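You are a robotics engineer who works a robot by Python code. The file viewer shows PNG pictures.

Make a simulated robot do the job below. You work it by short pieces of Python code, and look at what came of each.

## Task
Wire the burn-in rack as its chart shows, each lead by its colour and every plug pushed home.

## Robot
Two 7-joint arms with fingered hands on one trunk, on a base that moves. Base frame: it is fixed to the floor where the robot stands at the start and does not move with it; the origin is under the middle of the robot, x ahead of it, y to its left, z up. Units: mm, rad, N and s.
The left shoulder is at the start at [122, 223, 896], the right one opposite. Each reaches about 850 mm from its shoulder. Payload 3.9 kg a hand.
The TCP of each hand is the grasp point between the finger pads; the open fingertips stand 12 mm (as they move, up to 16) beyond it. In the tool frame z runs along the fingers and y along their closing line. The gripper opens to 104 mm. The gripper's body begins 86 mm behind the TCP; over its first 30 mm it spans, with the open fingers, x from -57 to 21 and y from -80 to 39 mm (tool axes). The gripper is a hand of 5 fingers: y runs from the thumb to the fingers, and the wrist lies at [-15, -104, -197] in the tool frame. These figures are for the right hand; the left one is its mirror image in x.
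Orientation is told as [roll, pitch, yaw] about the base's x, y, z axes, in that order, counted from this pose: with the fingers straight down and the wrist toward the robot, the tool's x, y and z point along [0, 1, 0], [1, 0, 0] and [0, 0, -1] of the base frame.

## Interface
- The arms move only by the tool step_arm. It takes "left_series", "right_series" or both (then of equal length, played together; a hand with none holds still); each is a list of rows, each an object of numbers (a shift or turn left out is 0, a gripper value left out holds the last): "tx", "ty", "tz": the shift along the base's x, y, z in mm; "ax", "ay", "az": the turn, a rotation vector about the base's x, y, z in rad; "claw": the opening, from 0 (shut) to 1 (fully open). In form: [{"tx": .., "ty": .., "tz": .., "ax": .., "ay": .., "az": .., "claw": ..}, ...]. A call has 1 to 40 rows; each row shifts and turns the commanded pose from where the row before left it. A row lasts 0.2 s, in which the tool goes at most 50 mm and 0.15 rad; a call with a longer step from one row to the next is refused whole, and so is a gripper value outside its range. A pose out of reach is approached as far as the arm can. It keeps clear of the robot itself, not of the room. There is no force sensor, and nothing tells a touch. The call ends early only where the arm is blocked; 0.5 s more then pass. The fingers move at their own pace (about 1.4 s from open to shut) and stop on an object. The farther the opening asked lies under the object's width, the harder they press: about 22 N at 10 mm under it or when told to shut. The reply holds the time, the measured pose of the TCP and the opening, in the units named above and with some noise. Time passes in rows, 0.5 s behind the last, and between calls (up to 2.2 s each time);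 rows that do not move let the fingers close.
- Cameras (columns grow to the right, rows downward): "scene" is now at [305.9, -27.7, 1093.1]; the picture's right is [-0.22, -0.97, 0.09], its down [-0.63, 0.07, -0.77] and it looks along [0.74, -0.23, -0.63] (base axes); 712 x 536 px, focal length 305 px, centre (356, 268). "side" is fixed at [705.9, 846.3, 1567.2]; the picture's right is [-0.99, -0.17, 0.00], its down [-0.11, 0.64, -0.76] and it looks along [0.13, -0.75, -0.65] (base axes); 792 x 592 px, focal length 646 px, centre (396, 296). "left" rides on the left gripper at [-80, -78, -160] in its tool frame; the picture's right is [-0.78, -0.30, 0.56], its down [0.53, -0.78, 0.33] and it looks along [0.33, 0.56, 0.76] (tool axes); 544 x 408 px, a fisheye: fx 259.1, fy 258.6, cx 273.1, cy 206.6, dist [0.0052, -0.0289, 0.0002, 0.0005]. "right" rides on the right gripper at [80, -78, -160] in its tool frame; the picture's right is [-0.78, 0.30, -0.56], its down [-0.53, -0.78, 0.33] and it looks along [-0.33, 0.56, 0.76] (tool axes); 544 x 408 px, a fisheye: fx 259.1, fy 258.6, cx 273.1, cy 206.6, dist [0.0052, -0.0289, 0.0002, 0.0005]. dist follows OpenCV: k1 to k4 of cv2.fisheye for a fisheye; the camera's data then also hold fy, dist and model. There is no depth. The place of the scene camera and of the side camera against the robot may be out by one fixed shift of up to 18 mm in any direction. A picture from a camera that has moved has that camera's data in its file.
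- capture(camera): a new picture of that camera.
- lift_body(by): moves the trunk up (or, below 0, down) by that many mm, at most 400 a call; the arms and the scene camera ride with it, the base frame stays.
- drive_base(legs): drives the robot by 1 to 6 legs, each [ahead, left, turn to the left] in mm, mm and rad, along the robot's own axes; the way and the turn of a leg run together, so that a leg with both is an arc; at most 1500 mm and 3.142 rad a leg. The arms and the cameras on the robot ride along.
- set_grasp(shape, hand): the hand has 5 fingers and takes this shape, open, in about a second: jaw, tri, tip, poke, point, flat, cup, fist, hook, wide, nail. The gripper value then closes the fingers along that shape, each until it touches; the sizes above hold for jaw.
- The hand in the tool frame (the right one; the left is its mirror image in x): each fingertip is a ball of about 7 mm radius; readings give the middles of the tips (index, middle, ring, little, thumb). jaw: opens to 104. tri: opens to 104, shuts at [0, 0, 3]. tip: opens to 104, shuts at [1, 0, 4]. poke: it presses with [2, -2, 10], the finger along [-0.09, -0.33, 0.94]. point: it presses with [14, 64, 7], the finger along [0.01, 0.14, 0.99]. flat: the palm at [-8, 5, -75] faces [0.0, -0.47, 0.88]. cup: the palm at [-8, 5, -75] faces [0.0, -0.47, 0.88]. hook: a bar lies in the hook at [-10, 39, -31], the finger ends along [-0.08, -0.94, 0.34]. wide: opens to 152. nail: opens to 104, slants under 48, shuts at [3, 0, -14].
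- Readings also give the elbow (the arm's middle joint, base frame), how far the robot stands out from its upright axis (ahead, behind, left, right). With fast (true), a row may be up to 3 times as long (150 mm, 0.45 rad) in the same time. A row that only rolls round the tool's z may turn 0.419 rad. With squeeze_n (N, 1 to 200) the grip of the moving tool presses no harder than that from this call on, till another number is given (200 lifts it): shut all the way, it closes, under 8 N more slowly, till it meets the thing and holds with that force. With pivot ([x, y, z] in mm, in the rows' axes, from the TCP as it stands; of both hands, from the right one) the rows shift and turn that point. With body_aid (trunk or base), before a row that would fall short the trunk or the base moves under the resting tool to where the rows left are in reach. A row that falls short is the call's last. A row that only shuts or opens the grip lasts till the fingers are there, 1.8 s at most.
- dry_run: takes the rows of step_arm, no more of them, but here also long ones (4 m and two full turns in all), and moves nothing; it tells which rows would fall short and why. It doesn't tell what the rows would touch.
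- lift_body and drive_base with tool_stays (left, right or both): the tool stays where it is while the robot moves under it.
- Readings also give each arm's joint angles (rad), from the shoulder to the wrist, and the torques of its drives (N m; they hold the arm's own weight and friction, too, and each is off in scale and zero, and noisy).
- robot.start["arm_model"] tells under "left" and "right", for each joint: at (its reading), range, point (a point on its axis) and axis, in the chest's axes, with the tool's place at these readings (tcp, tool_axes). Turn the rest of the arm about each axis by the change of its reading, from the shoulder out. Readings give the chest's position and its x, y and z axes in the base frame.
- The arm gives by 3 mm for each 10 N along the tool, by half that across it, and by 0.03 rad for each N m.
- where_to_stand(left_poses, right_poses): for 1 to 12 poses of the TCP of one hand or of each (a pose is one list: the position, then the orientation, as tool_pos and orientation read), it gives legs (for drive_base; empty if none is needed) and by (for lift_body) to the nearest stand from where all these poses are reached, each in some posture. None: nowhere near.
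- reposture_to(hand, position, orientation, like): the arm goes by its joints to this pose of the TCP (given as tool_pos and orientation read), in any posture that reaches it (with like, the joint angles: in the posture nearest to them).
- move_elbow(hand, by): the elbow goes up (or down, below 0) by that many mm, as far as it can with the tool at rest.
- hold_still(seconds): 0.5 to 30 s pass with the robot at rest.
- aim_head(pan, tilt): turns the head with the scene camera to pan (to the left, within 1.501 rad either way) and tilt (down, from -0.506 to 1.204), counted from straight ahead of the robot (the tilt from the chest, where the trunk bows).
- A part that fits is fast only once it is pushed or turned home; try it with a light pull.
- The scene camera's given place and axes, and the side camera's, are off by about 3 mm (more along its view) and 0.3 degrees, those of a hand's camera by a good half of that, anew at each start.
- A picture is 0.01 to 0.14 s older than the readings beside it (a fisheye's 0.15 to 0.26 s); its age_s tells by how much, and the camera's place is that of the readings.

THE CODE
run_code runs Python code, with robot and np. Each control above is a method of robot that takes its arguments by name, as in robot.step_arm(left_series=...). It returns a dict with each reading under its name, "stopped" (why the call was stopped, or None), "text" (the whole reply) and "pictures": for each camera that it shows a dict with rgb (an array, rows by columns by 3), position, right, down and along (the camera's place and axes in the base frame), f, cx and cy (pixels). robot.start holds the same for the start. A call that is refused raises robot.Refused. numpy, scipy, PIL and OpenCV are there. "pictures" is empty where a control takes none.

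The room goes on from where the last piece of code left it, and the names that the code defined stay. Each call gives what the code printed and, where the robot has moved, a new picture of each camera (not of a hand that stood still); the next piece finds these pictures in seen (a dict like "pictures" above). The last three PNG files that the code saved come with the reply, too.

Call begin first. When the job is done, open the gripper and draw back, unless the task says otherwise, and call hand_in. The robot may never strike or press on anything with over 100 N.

Request:
begin()

```text
The code runs in /workdir/runs/start0.
clock: 0.0
left_tool_pos: [504.1, 21.4, 1081.0]
left_orientation: [0.002, 0.002, -0.002]
left_opening: 103.7
left_shape: jaw
left_fingertips: [[-5.8, 57.8, 3.5], [11.1, 59.0, 4.0], [28.3, 60.1, -0.1], [42.7, 56.8, -19.1], [-0.1, -59.1, 1.8]]
left_joint angles: [2.639, 0.234, -1.129, 1.408, 1.506, -2.012, 1.162]
left_joint torques: [11.08, 1.97, 5.4, -1.7, -0.57, 0.34, -0.05]
left_elbow: [371.8, 282.5, 1100.7]
right_tool_pos: [339.2, -350.6, 1114.0]
right_orientation: [0.001, 0.0, 0.0]
right_opening: 103.7
right_shape: jaw
right_fingertips: [[6.1, 58.3, 2.6], [-10.6, 58.8, 3.7], [-27.8, 59.2, 0.4], [-42.8, 56.9, -19.7], [-0.2, -59.6, 2.0]]
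right_joint angles: [0.883, 2.304, 0.461, 1.667, 2.313, -1.679, 0.379]
right_joint torques: [1.69, 8.53, 2.64, -4.15, -0.34, 0.56, -0.14]
right_elbow: [36.6, -462.0, 1103.8]
trunk travel left (down, up): [-50.0, 341.0]
robot x, y, heading: [0.8, 0.9, -0.002]
stands out: [580.0, 458.0, 356.0, 540.0]
chest position: [87.9, -2.2, 912.5]
chest axes: [[0.9165, 0.0006, -0.4001], [0.0, 1.0, 0.0014], [0.4001, -0.0013, 0.9165]]
head pan, tilt: [-0.239, 0.281]
at 0 s; pictures: scene, right, left, side
```

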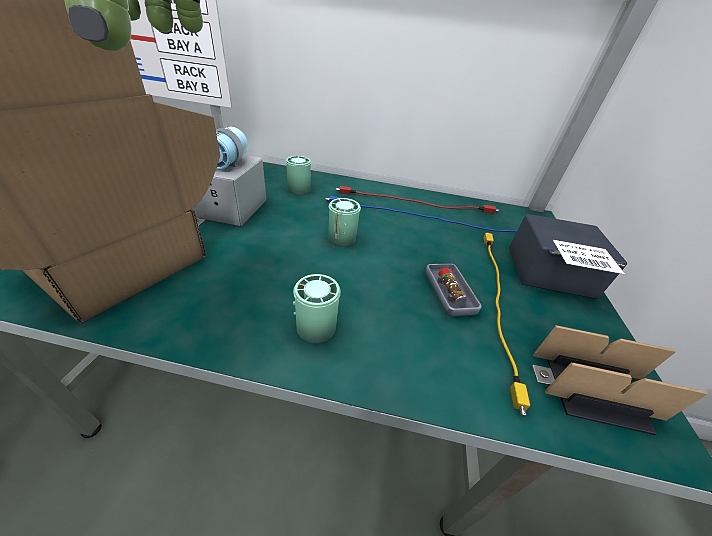

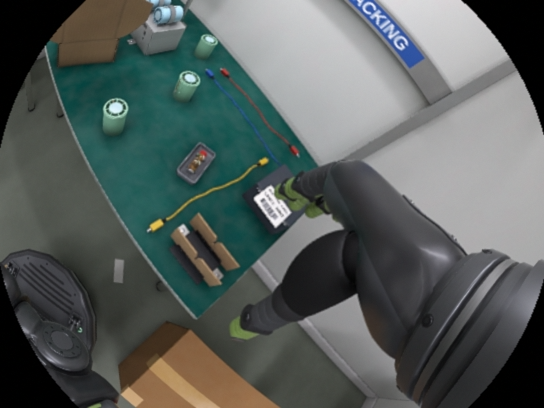

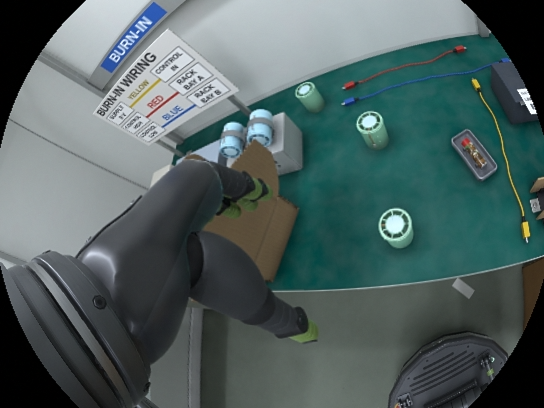

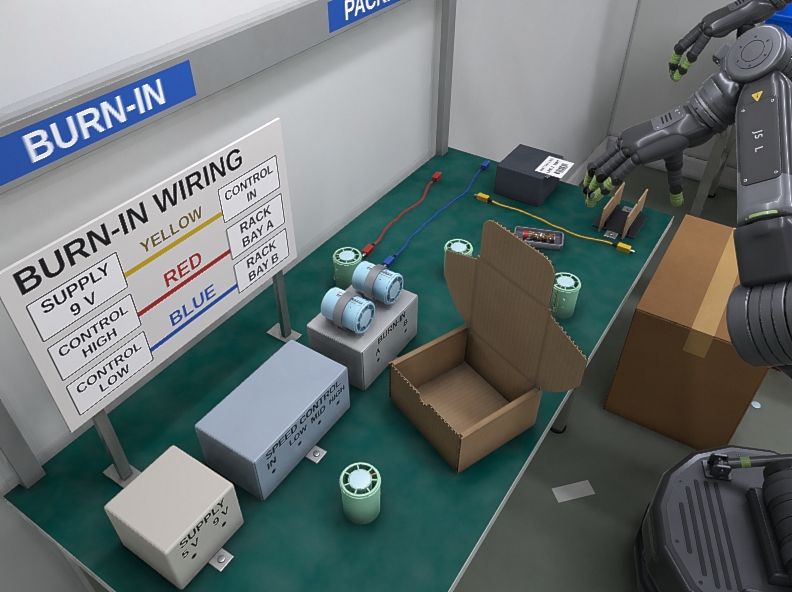

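```python
from PIL import Image
import cv2, json
print(robot.start.keys())
for k,v in robot.start['pictures'].items():
    print(k,{a:(b if a!='rgb' else b.shape) for a,b in v.items()})
print(json.dumps(robot.start['arm_model'],default=lambda o:np.asarray(o).tolist()))
P0=robot.start['pictures']
def crop(p,x0,y0,x1,y1,s,name):
    im=Image.fromarray(p['rgb'][y0:y1,x0:x1]).resize((int((x1-x0)*s),int((y1-y0)*s)),Image.BICUBIC); im.save(name)
crop(P0['side'],80,230,600,592,2.5,'a.png')
crop(P0['side'],330,120,680,330,3.5,'b.png')
```

```text
dict_keys(['stopped', 'text', 'clock', 'left_tool_pos', 'left_orientation', 'left_opening', 'left_shape', 'left_fingertips', 'left_joint angles', 'left_joint torques', 'left_elbow', 'right_tool_pos', 'right_orientation', 'right_opening', 'right_shape', 'right_fingertips', 'right_joint angles', 'right_joint torques', 'right_elbow', 'trunk travel left (down, up)', 'robot x, y, heading', 'stands out', 'chest position', 'chest axes', 'head pan, tilt', 'pictures', 'arm_model'])
scene {'position': array([ 305.9,  -27.7, 1093.1]), 'right': array([-0.2166, -0.9718,  0.0932]), 'down': array([-0.631 ,  0.0665, -0.7729]), 'along': array([ 0.7449, -0.2262, -0.6276]), 'f': 305.2, 'cx': 356.0, 'cy': 268.0, 'age_s': 0.09, 'rgb': (536, 712, 3)}
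right {'position': array([ 261.7, -270.9, 1274.9]), 'right': array([ 0.2951, -0.7767,  0.5564]), 'down': array([-0.7775, -0.5337, -0.3327]), 'along': array([ 0.5553, -0.3345, -0.7614]), 'f': 259.1, 'cx': 273.1, 'cy': 206.6, 'fy': 258.6, 'dist': array([ 0.0052, -0.0289,  0.0002,  0.0005]), 'model': 'fisheye', 'age_s': 0.197, 'rgb': (408, 544, 3)}
left {'position': array([ 425.1,  -58.5, 1240.7]), 'right': array([-0.2967, -0.7764, -0.5561]), 'down': array([-0.7774,  0.5346, -0.3317]), 'along': array([ 0.5547,  0.3339, -0.7621]), 'f': 259.1, 'cx': 273.1, 'cy': 206.6, 'fy': 258.6, 'dist': array([ 0.0052, -0.0289,  0.0002,  0.0005]), 'model': 'fisheye', 'age_s': 0.245, 'rgb': (408, 544, 3)}
side {'position': array([ 705.9,  846.3, 1567.2]), 'right': array([-0.9856, -0.169 ,  0.    ]), 'down': array([-0.1105,  0.6442, -0.7569]), 'along': array([ 0.1279, -0.746 , -0.6536]), 'f': 646.4, 'cx': 396.0, 'cy': 296.0, 'age_s': 0.084, 'rgb': (592, 792, 3)}
{"left": {"at": [2.63929, 0.23387, -1.12836, 1.40813, 1.50674, -2.01167, 1.16309], "range": [[-1.15192, 2.96706], [-0.40143, 2.56563], [-2.56563, 2.56563], [0.03491, 2.51327], [-2.86234, 2.86234], [-2.00713, 2.00713], [-3.00197, 3.00197]], "point": [[38.0, 154.8, -0.1], [38.1, 224.3, -0.2], [84.0, 247.2, 83.6], [185.5, 282.9, 287.1], [176.6, 210.1, 353.3], [136.2, 39.6, 460.9], [184.1, 39.5, 433.9]], "axis": [[-0.0006, -1.0, 0.0013], [-0.8774, 0.0011, 0.4797], [-0.4668, -0.2325, -0.8533], [0.8403, -0.4174, -0.3459], [0.1965, 0.8293, -0.5232], [-0.4504, -0.3977, -0.7994], [-0.8715, 0.0014, 0.4904]], "slides": [false, false, false, false, false, false, false], "tcp": [310.9, 24.3, 322.1], "tool_axes": [[0.0005, 1.0, -0.0018], [0.9161, 0.0002, 0.4009], [0.4009, -0.0019, -0.9161]]}, "right": {"at": [0.88349, 2.30296, 0.46147, 1.66627, 2.31239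, -1.67936, 0.37821], "range": [[-1.15192, 2.96706], [-0.40143, 2.56563], [-2.56563, 2.56563], [0.03491, 2.51327], [-2.86234, 2.86234], [-2.00713, 2.00713], [-3.00197, 3.00197]], "point": [[37.9, -152.3, 0.3], [37.8, -221.8, 0.3], [-13.1, -294.8, 42.0], [-125.7, -459.2, 157.3], [-100.7, -437.8, 250.5], [-27.0, -362.1, 426.9], [20.9, -362.1, 400.0]], "axis": [[-0.0006, -1.0, 0.0013], [-0.6329, -0.0006, -0.7743], [-0.518, -0.7428, 0.4241], [-0.797, 0.5991, 0.0758], [0.3584, 0.3681, 0.8579], [0.18, -0.929, 0.3234], [0.8719, -0.0016, -0.4897]], "slides": [false, false, false, false, false, false, false], "tcp": [147.8, -347.4, 288.2], "tool_axes": [[0.0009, 1.0, -0.0016], [0.9158, -0.0002, 0.4016], [0.4016, -0.0019, -0.9158]]}}
at 0 s; pictures: a.png, b.png
```

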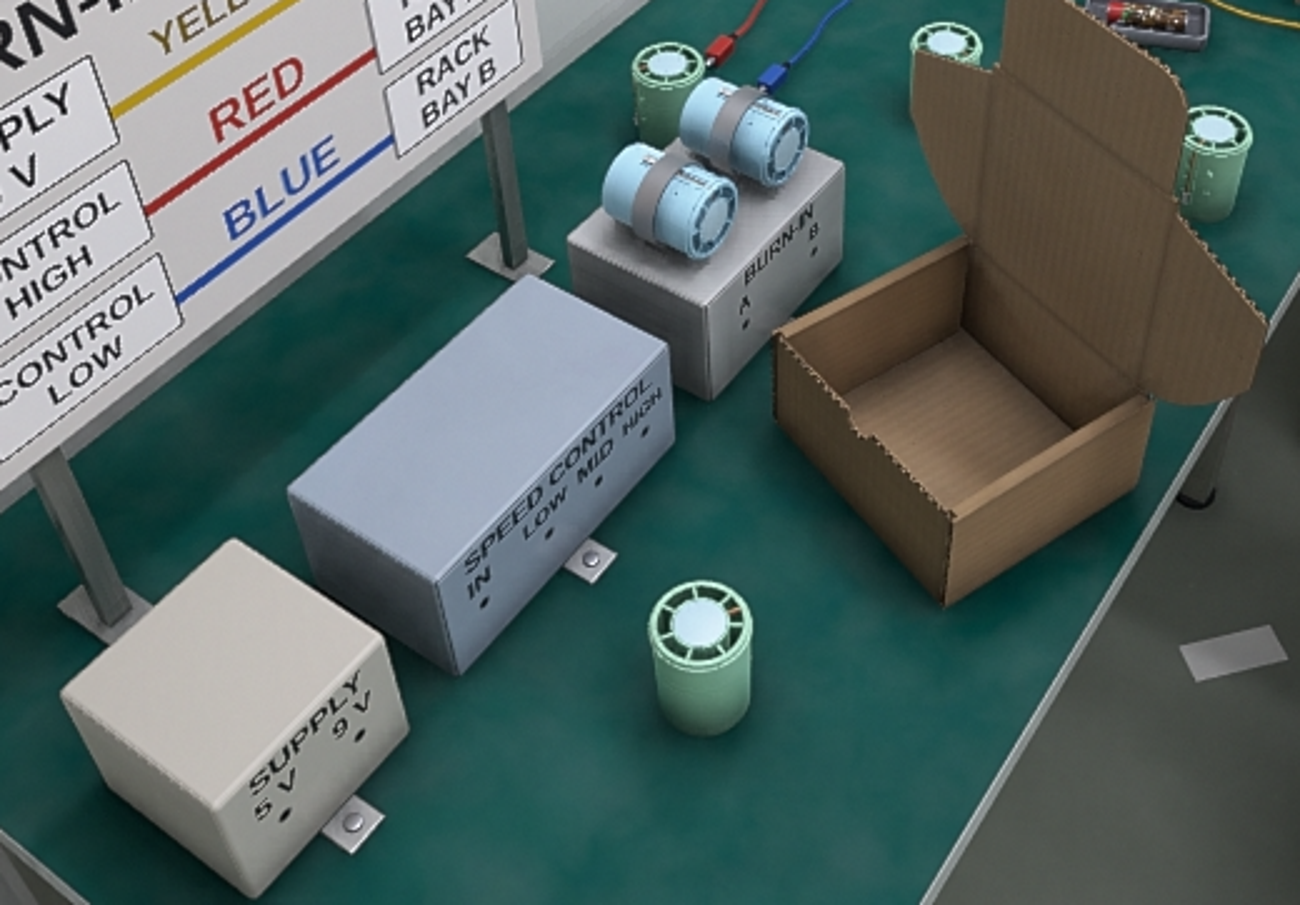

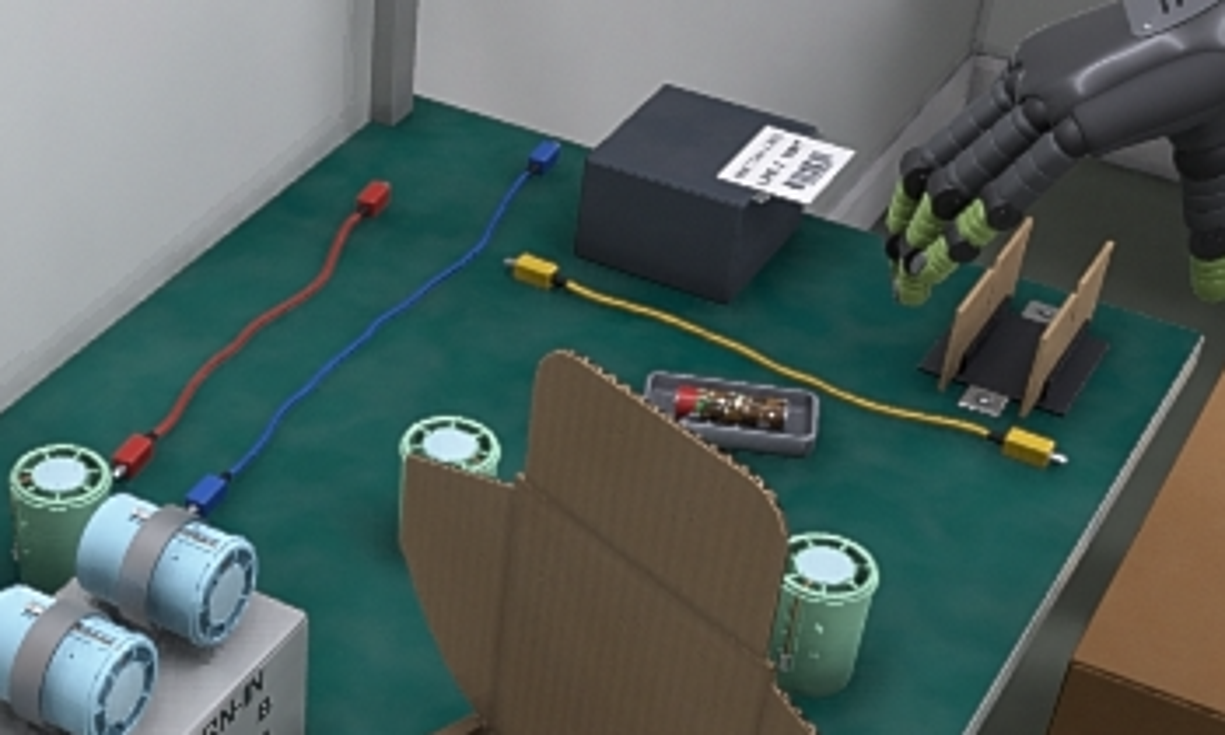

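```python
np.set_printoptions(precision=1,suppress=True,linewidth=160)
from scipy.spatial.transform import Rotation as Rot
def ray(p,u,v):
    if p.get('model')=='fisheye':
        K=np.array([[p['f'],0,p['cx']],[0,p['fy'],p['cy']],[0,0,1.]])
        x=(u-p['cx'])/p['f']; y=(v-p['cy'])/p['fy']; td=np.hypot(x,y); th=td; k=p['dist']
        for i in range(20):
            f=th*(1+k[0]*th**2+k[1]*th**4+k[2]*th**6+k[3]*th**8)-td
            df=1+3*k[0]*th**2+5*k[1]*th**4+7*k[2]*th**6+9*k[3]*th**8
            th-=f/df
        d=np.array([x/max(td,1e-9)*np.sin(th),y/max(td,1e-9)*np.sin(th),np.cos(th)])
    else:
        d=np.array([(u-p['cx'])/p['f'],(v-p['cy'])/p['f'],1.])
    d=d[0]*p['right']+d[1]*p['down']+d[2]*p['along']
    return np.array(p['position'],float), d/np.linalg.norm(d)
def proj(p,X):
    X=np.asarray(X,float); d=X-p['position']
    x=d@p['right']; y=d@p['down']; z=d@p['along']
    if p.get('model')=='fisheye':
        r=np.hypot(x,y); th=np.arctan2(r,z); k=p['dist']
        td=th*(1+k[0]*th**2+k[1]*th**4+k[2]*th**6+k[3]*th**8)
        return np.stack([p['cx']+p['f']*td*x/r,p['cy']+p['fy']*td*y/r],-1)
    return np.stack([p['cx']+p['f']*x/z,p['cy']+p['f']*y/z],-1)
def tri(obs):
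    A=np.zeros((3,3));b=np.zeros(3);R=[]
    for p,u,v in obs:
        o,d=ray(p,u,v);M=np.eye(3)-np.outer(d,d);A+=M;b+=M@o;R.append((o,M))
    X=np.linalg.solve(A,b)
    return X,np.array([np.linalg.norm(M@(X-o)) for o,M in R])
def onz(p,u,v,z):
    o,d=ray(p,u,v); return o+d*(z-o[2])/d[2]
S,D,L,R_=P0['scene'],P0['side'],P0['left'],P0['right']
print('fan near top',tri([(S,317,289),(D,567,281),(L,396,223),(R_,115,108)]))
print('fan mid top',tri([(S,344,205),(D,458,246),(L,370,122),(R_,189,79)]))
print('fan far top',tri([(S,298,160),(D,348,255),(L,305,90),(R_,209,40)]))
print('yellow near',tri([(S,520,394),(D,624,247),(L,526,230),(R_,156,225)]))
print('yellow far',tri([(S,489,238),(D,483,198),(L,476,84),(R_,263,161)]))
print('red L',tri([(S,346,190),(D,368,250),(L,350,86),(R_,225,73)]))
print('red R',tri([(S,490,209),(D,437,177),(L,459,49),(R_,294,150)]))
print('blue L',tri([(D,389,261),(L,349,101),(R_,210,74)]))
```

```text
fan near top (array([556.1, -64.6, 849.2]), array([5.5, 2.8, 5.5, 3.3]))
fan mid top (array([ 752.2, -133.4,  847.9]), array([6.8, 4.4, 6.4, 5.1]))
fan far top (array([950.5, -72.2, 848.9]), array([7. , 2.2, 5.2, 4. ]))
yellow near (array([ 425.6, -271.2,  789.5]), array([4.6, 4.4, 6.8, 2.6]))
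yellow far (array([ 721.2, -413.3,  788.8]), array([5.3, 4.7, 6.5, 2.2]))
red L (array([ 936.4, -175.5,  787.4]), array([6.2, 2. , 5. , 2.3]))
red R (array([ 834.2, -484.7,  788.6]), array([4.6, 3.5, 4.5, 2. ]))
blue L (array([ 888.9, -145.9,  785.8]), array([1.5, 1. , 1.8]))
at 0 s; pictures: none, as the robot has not moved
```

```python
def ortho(p,z,xr=(300,1200),yr=(-700,700),s=1.0,name=None,grid=100):
    xs=np.arange(xr[1],xr[0],-1/s); ys=np.arange(yr[1],yr[0],-1/s)
    X,Y=np.meshgrid(xs,ys,indexing='ij'); Pt=np.stack([X,Y,np.full_like(X,z)],-1)
    uv=proj(p,Pt).astype(np.float32)
    im=cv2.remap(p['rgb'],uv[...,0],uv[...,1],cv2.INTER_CUBIC)
    im=np.ascontiguousarray(im)
    for x in np.arange(np.ceil(xr[0]/grid)*grid,xr[1],grid):
        r=int((xr[1]-x)*s); cv2.line(im,(0,r),(im.shape[1],r),(255,255,0),1); cv2.putText(im,str(int(x)),(2,r-2),0,0.45,(255,255,0),1)
    for y in np.arange(np.ceil(yr[0]/grid)*grid,yr[1],grid):
        c=int((yr[1]-y)*s); cv2.line(im,(c,0),(c,im.shape[0]),(255,255,0),1); cv2.putText(im,str(int(y)),(c+2,12),0,0.45,(255,255,0),1)
    if name: Image.fromarray(im).save(name)
    return im
ortho(D,780,name='a.png');ortho(L,780,name='b.png');ortho(R_,780,name='c.png');
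```

```text
at 0 s; pictures: a.png, b.png, c.png
```

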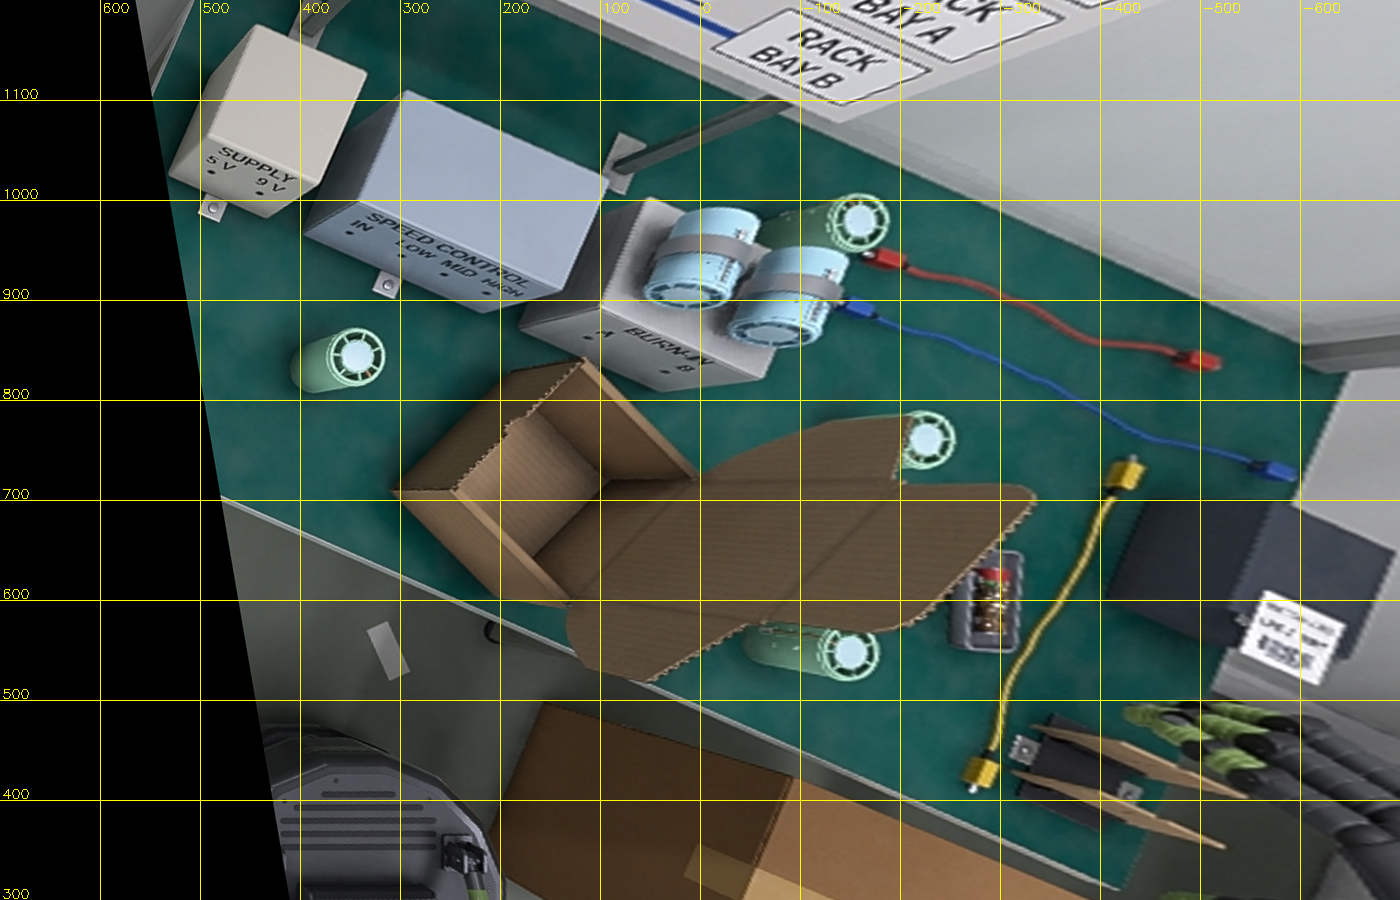

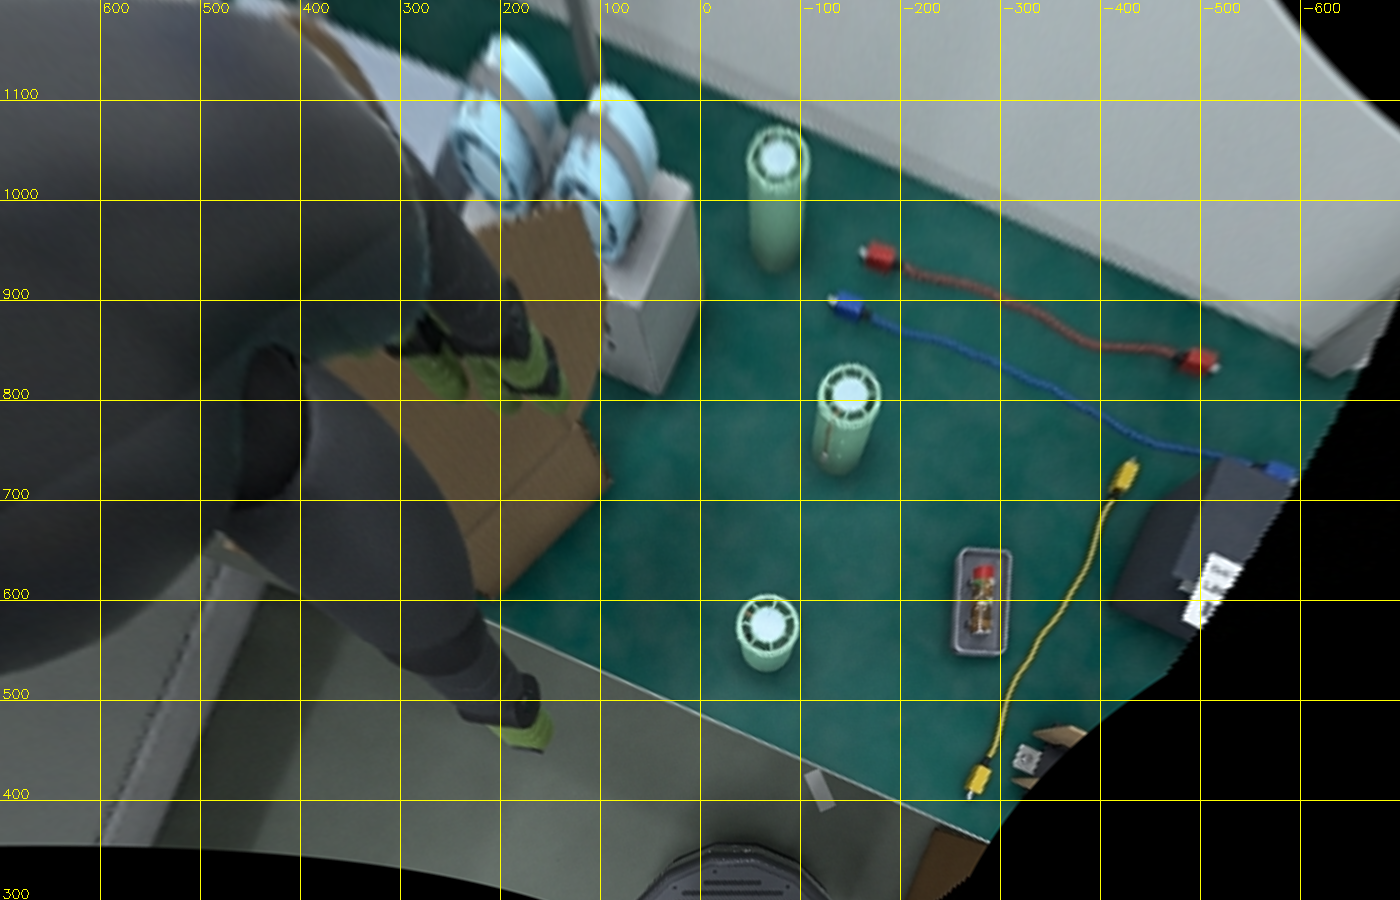

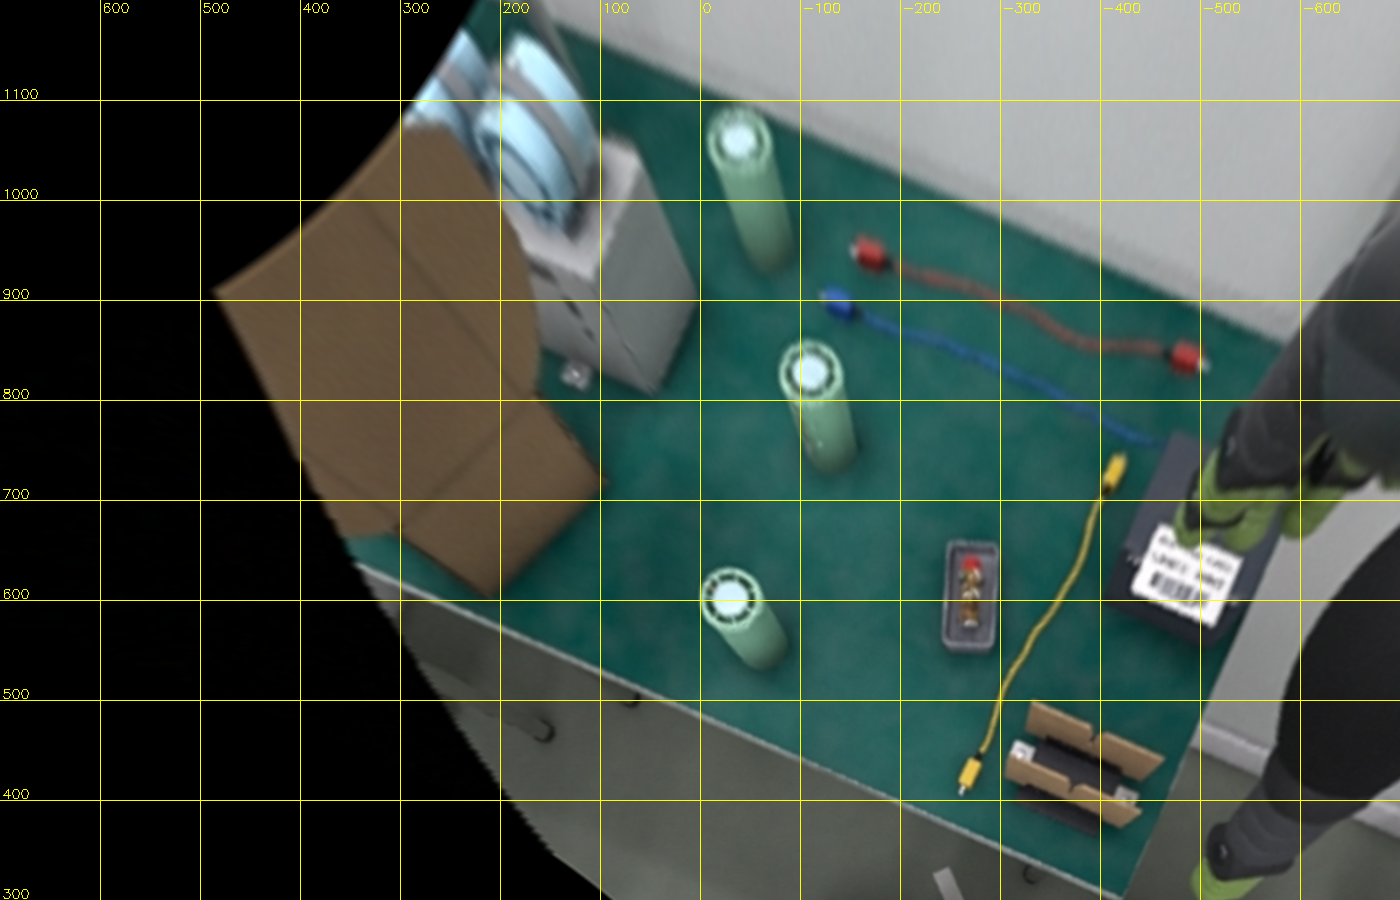

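```python
a=onz(D,449,591,782);b=onz(D,672,217,782);print(a,b,np.degrees(np.arctan2(a[0]-b[0],a[1]-b[1])))
a=onz(S,0,322,782);b=onz(S,700,486,782);print(a,b,np.degrees(np.arctan2(a[0]-b[0],a[1]-b[1])))
TH=np.radians(-23.5)
U=np.array([np.cos(TH),np.sin(TH),0]);V=np.array([-np.sin(TH),np.cos(TH),0]);Z=np.array([0,0,1.])
TB=np.stack([U,V,Z],1)
def T2B(p): return np.asarray(p,float)@TB.T
def B2T(p): return np.asarray(p,float)@TB
def orthoT(p,z,ur=(350,1100),vr=(-400,950),s=1.0,name=None,grid=100):
    xs=np.arange(ur[1],ur[0],-1/s); ys=np.arange(vr[1],vr[0],-1/s)
    X,Y=np.meshgrid(xs,ys,indexing='ij'); Pt=T2B(np.stack([X,Y,np.full_like(X,z)],-1))
    uv=proj(p,Pt).astype(np.float32)
    im=np.ascontiguousarray(cv2.remap(p['rgb'],uv[...,0],uv[...,1],cv2.INTER_CUBIC))
    if grid:
      for x in np.arange(np.ceil(ur[0]/grid)*grid,ur[1],grid):
        r=int(round((ur[1]-x)*s)); cv2.line(im,(0,r),(im.shape[1],r),(255,255,0),1); cv2.putText(im,str(int(x)),(2,r-2),0,0.45,(255,255,0),1)
      for y in np.arange(np.ceil(vr[0]/grid)*grid,vr[1],grid):
        c=int(round((vr[1]-y)*s)); cv2.line(im,(c,0),(c,im.shape[0]),(255,255,0),1); cv2.putText(im,str(int(y)),(c+2,12),0,0.45,(255,255,0),1)
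    if name: Image.fromarray(im).save(name)
    return im
orthoT(D,782,name='a.png')
orthoT(D,0,ur=(-400,900),vr=(-700,900),s=0.7,name='b.png')
for sh in ['tri','nail','tip']:
    r=robot.set_grasp(shape=sh,hand='right'); print(sh,r['right_fingertips'],r['right_opening'])
    r=robot.step_arm(right_series=[{'claw':0.16}]); print(r['right_fingertips'],r['right_opening'])
print(r['text'])
```

```text
[703.3 480.2 782. ] [ 314.9 -408.8  782. ] 23.601425500760573
[621.6 299.8 782. ] [ 320.4 -396.5  782. ] 23.389793091261723
tri [[9.4, 57.8, 2.8], [-8.8, 59.3, 4.9], [-25.0, -8.3, -50.4], [-36.7, -8.2, -55.9], [-0.2, -59.6, 2.0]] 102.3
[[8.6, 15.4, 3.8], [-8.9, 15.4, 4.5], [-25.1, -7.3, -55.1], [-36.2, -7.4, -62.5], [0.1, -16.0, 3.1]] 15.0
nail [[1.0, 57.2, 3.6], [-9.5, -3.5, -43.9], [-25.1, -7.3, -55.1], [-36.2, -7.4, -62.5], [-0.3, -58.8, 2.1]] 102.6
[[2.8, 13.7, -14.3], [-8.7, -3.7, -47.0], [-25.1, -7.7, -54.0], [-37.3, -8.0, -62.1], [2.7, -16.3, -14.3]] 16.3
tip [[0.3, 56.6, 3.1], [-8.7, -3.3, -47.0], [-24.8, -7.3, -55.2], [-36.2, -8.2, -62.4], [1.5, -57.4, 2.2]] 95.0
[[1.1, 11.9, 2.7], [-8.6, -4.4, -47.9], [-24.3, -6.7, -55.3], [-36.8, -8.2, -62.6], [0.5, -13.5, 1.9]] 16.7
clock: 10.2
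left_tool_pos: [504.5, 21.5, 1080.9]
left_orientation: [0.002, 0.002, -0.002]
left_opening: 103.7
left_shape: jaw
left_fingertips: [[-5.8, 57.8, 3.5], [11.1, 59.0, 4.0], [28.3, 60.1, -0.1], [42.7, 56.8, -19.1], [-0.1, -59.1, 1.8]]
left_joint angles: [2.639, 0.234, -1.129, 1.407, 1.506, -2.012, 1.161]
left_joint torques: [10.84, 1.92, 5.4, -1.71, -0.58, 0.34, -0.03]
left_elbow: [371.8, 282.5, 1100.7]
right_tool_pos: [338.6, -350.0, 1114.2]
right_orientation: [0.001, 0.001, 0.0]
right_opening: 16.7
right_shape: tip
right_fingertips: [[1.1, 11.9, 2.7], [-8.6, -4.4, -47.9], [-24.3, -6.7, -55.3], [-36.8, -8.2, -62.6], [0.5, -13.5, 1.9]]
right_joint angles: [0.883, 2.306, 0.464, 1.662, 2.316, -1.682, 0.377]
right_joint torques: [1.52, 8.32, 2.52, -4.07, -0.32, 0.49, -0.13]
right_elbow: [36.0, -457.8, 1105.5]
right joints allow a turn about the tool's z of: [1.047, -1.396]
trunk travel left (down, up): [-50.0, 341.0]
robot x, y, heading: [0.8, 0.9, -0.002]
stands out: [580.0, 458.0, 355.0, 540.0]
chest position: [87.9, -2.2, 912.5]
chest axes: [[0.9165, 0.0006, -0.4001], [0.0, 1.0, 0.0014], [0.4001, -0.0013, 0.9165]]
head pan, tilt: [-0.239, 0.281]
at 10 s; pictures: scene, right, side, a.png, b.png
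```

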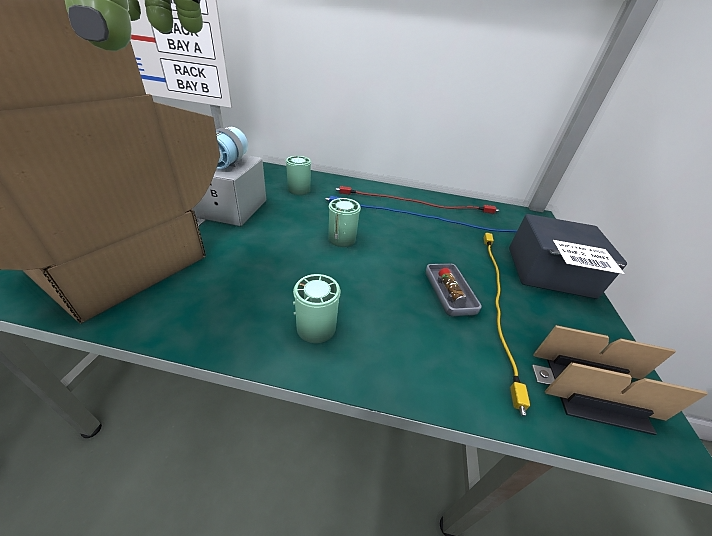

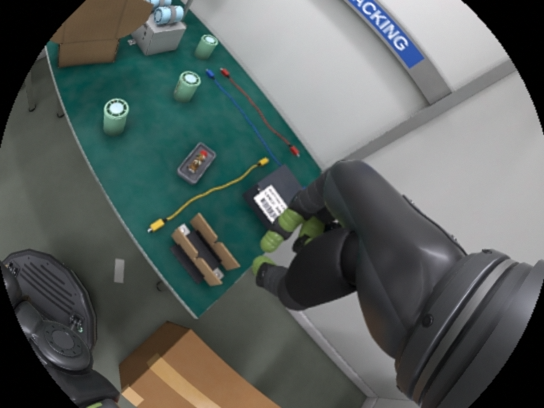

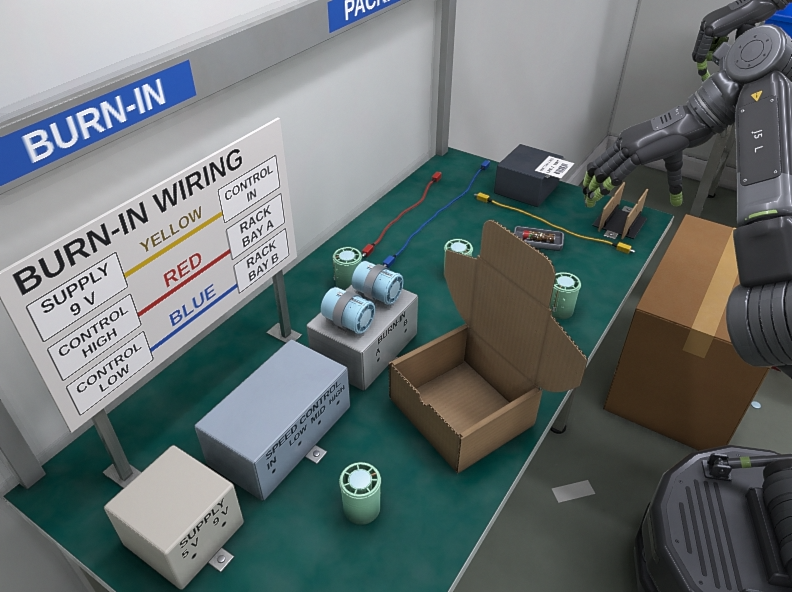

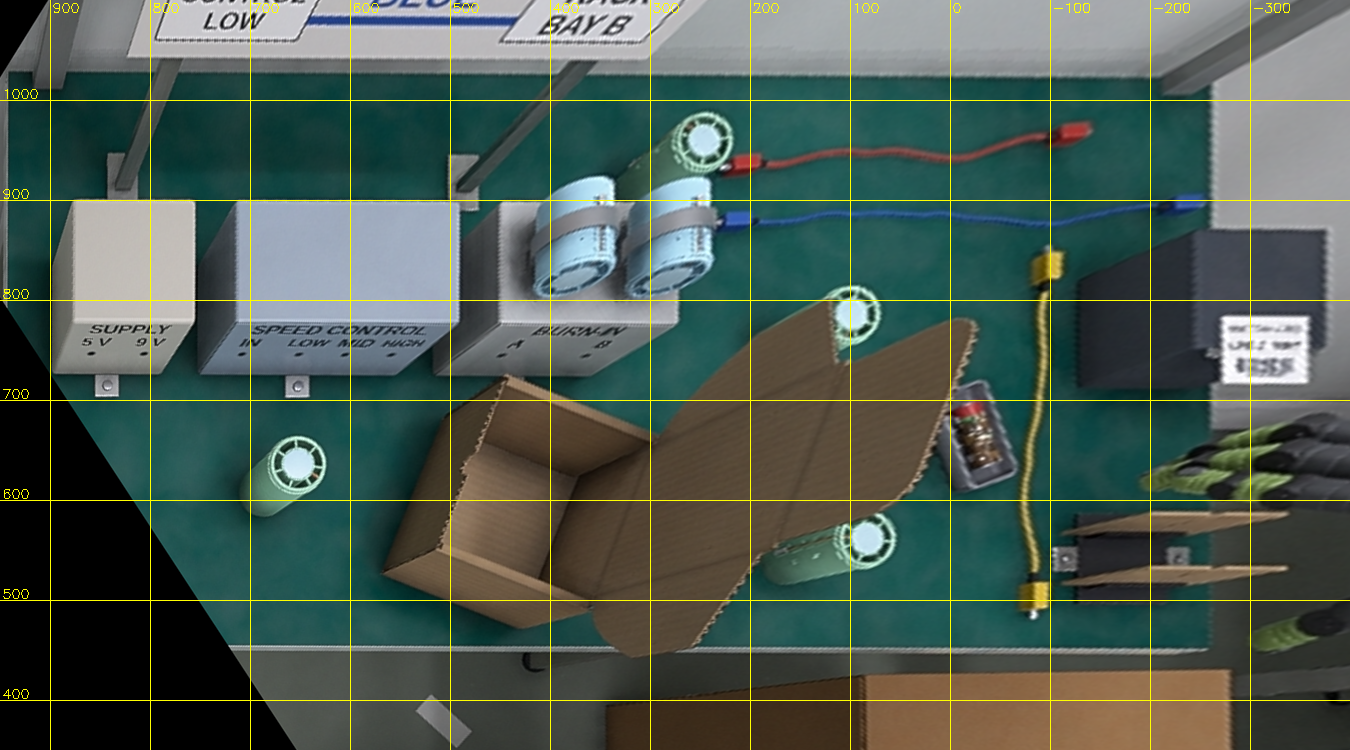

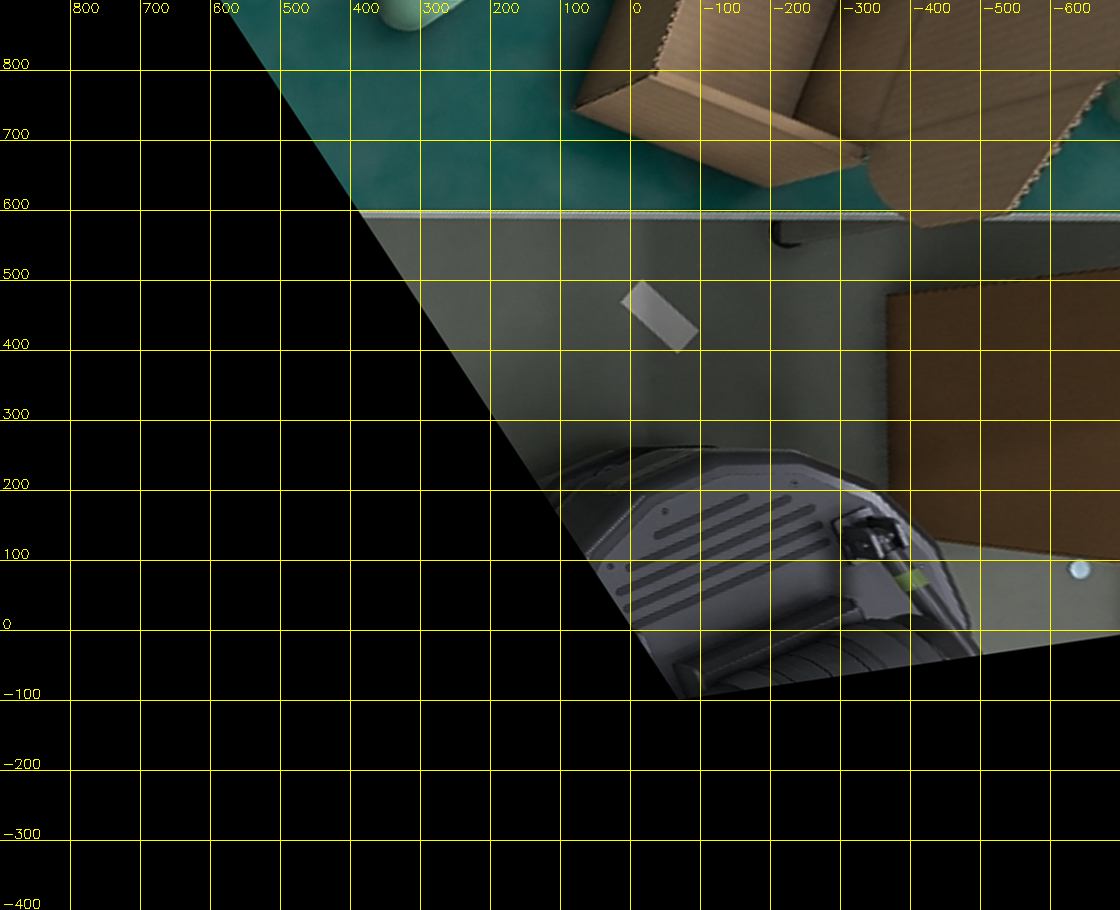

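```python
r=robot.lift_body(by=250); print(r['text'])
r=robot.aim_head(pan=0.0,tilt=0.6)
```

```text
clock: 13.9
left_tool_pos: [504.0, 20.8, 1330.2]
left_orientation: [0.004, 0.0, -0.002]
left_opening: 103.7
left_shape: jaw
left_fingertips: [[-5.8, 57.8, 3.5], [11.1, 59.0, 4.0], [28.3, 60.1, -0.1], [42.7, 56.8, -19.1], [-0.1, -59.1, 1.8]]
left_joint angles: [2.0, 0.11, -0.942, 1.189, 1.075, -2.002, 0.885]
left_joint torques: [14.6, 1.38, 5.28, 0.48, -0.39, 0.47, -0.06]
left_elbow: [316.4, 243.5, 1319.4]
right_tool_pos: [338.5, -350.4, 1365.2]
right_orientation: [0.004, 0.004, -0.001]
right_opening: 17.8
right_shape: tip
right_fingertips: [[0.6, 15.9, 4.2], [-8.3, -4.5, -47.8], [-25.3, -7.5, -54.6], [-36.1, -8.3, -62.1], [-0.1, -16.9, 2.7]]
right_joint angles: [0.213, 2.285, 0.527, 1.642, 2.196, -1.482, 0.396]
right_joint torques: [5.46, 9.78, 3.79, -4.65, -0.28, 0.46, -0.16]
right_elbow: [-3.5, -463.5, 1401.3]
trunk travel left (down, up): [-300.0, 91.0]
robot x, y, heading: [0.8, 0.9, -0.002]
stands out: [579.0, 369.0, 320.0, 545.0]
chest position: [-20.5, -2.2, 1183.2]
chest axes: [[0.9994, 0.0001, -0.0336], [0.0, 1.0, 0.0015], [0.0336, -0.0015, 0.9994]]
head pan, tilt: [-0.239, 0.281]
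at 15 s; pictures: scene, right, left, side
```

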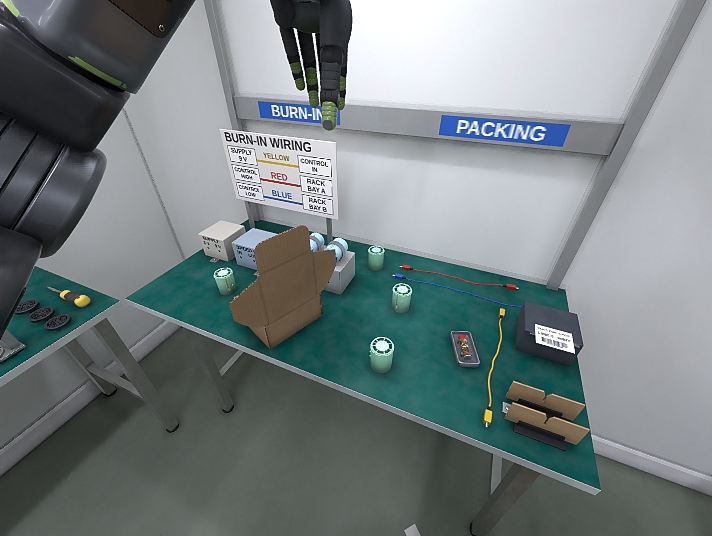

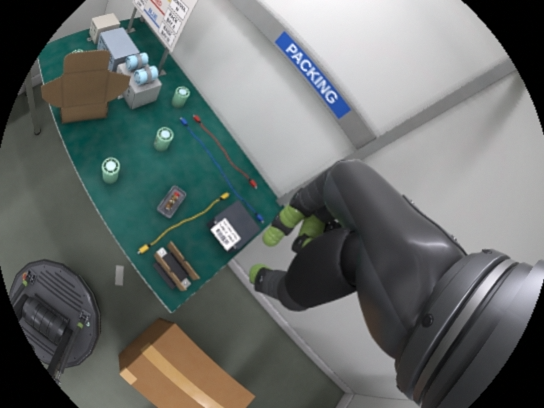

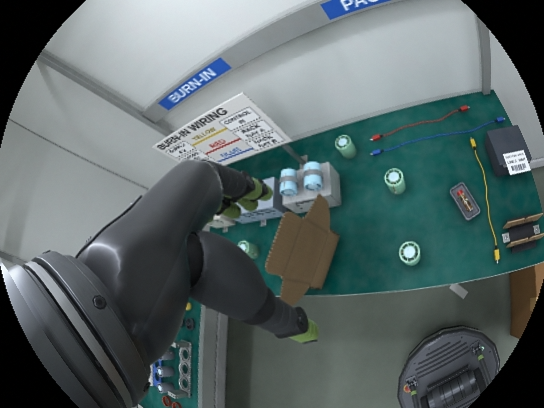

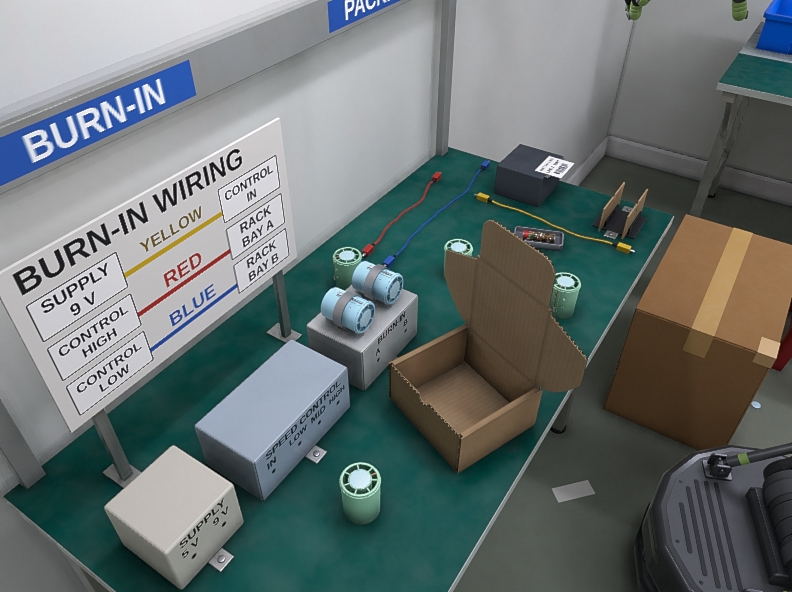

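```python
P1=dict(seen); S1=seen['scene']
print('left table',B2T(onz(S1,120,300,782)),B2T(onz(S1,0,380,782)))
print('table corners',B2T(onz(S1,126,298,782)),B2T(onz(S1,600,490,782)))
print('feet',[B2T(onz(S1,u,v,0)) for u,v in [(172,428),(228,409),(476,532),(110,392)]])
print('floor carton bottom',[B2T(onz(D,u,v,0)) for u,v in [(605,409),(728,450)]])
print('floor carton top',tri([(D,686,215),(seen['right'],176,322)])[0]@TB,tri([(D,635,308),(seen['right'],157,321)])[0]@TB)
crop(seen['side'],370,200,610,490,4,'a.png')
crop(S1,200,200,370,360,6,'b.png')
orthoT(seen['left'],250,ur=(-400,600),vr=(-500,1000),s=0.7,name='c.png');
```

```text
left table [445.  960.8 782. ] [155.5 950.9 782. ]
table corners [458.2 952.9 782. ] [ 448.2 -263.   782. ]
feet [array([ 398.7, 1079.1,    0. ]), array([569. , 909.5,   0. ]), array([ 563.4, -220.9,    0. ]), array([ 404.3, 1512.9,    0. ])]
floor carton bottom [array([ 472.8, -367.7,    0. ]), array([ 121.6, -416.4,   -0. ])]
floor carton top [ 433.7 -296.   769.3] [ 443.9 -301.2  468.6]
at 15 s; pictures: a.png, b.png, c.png
```

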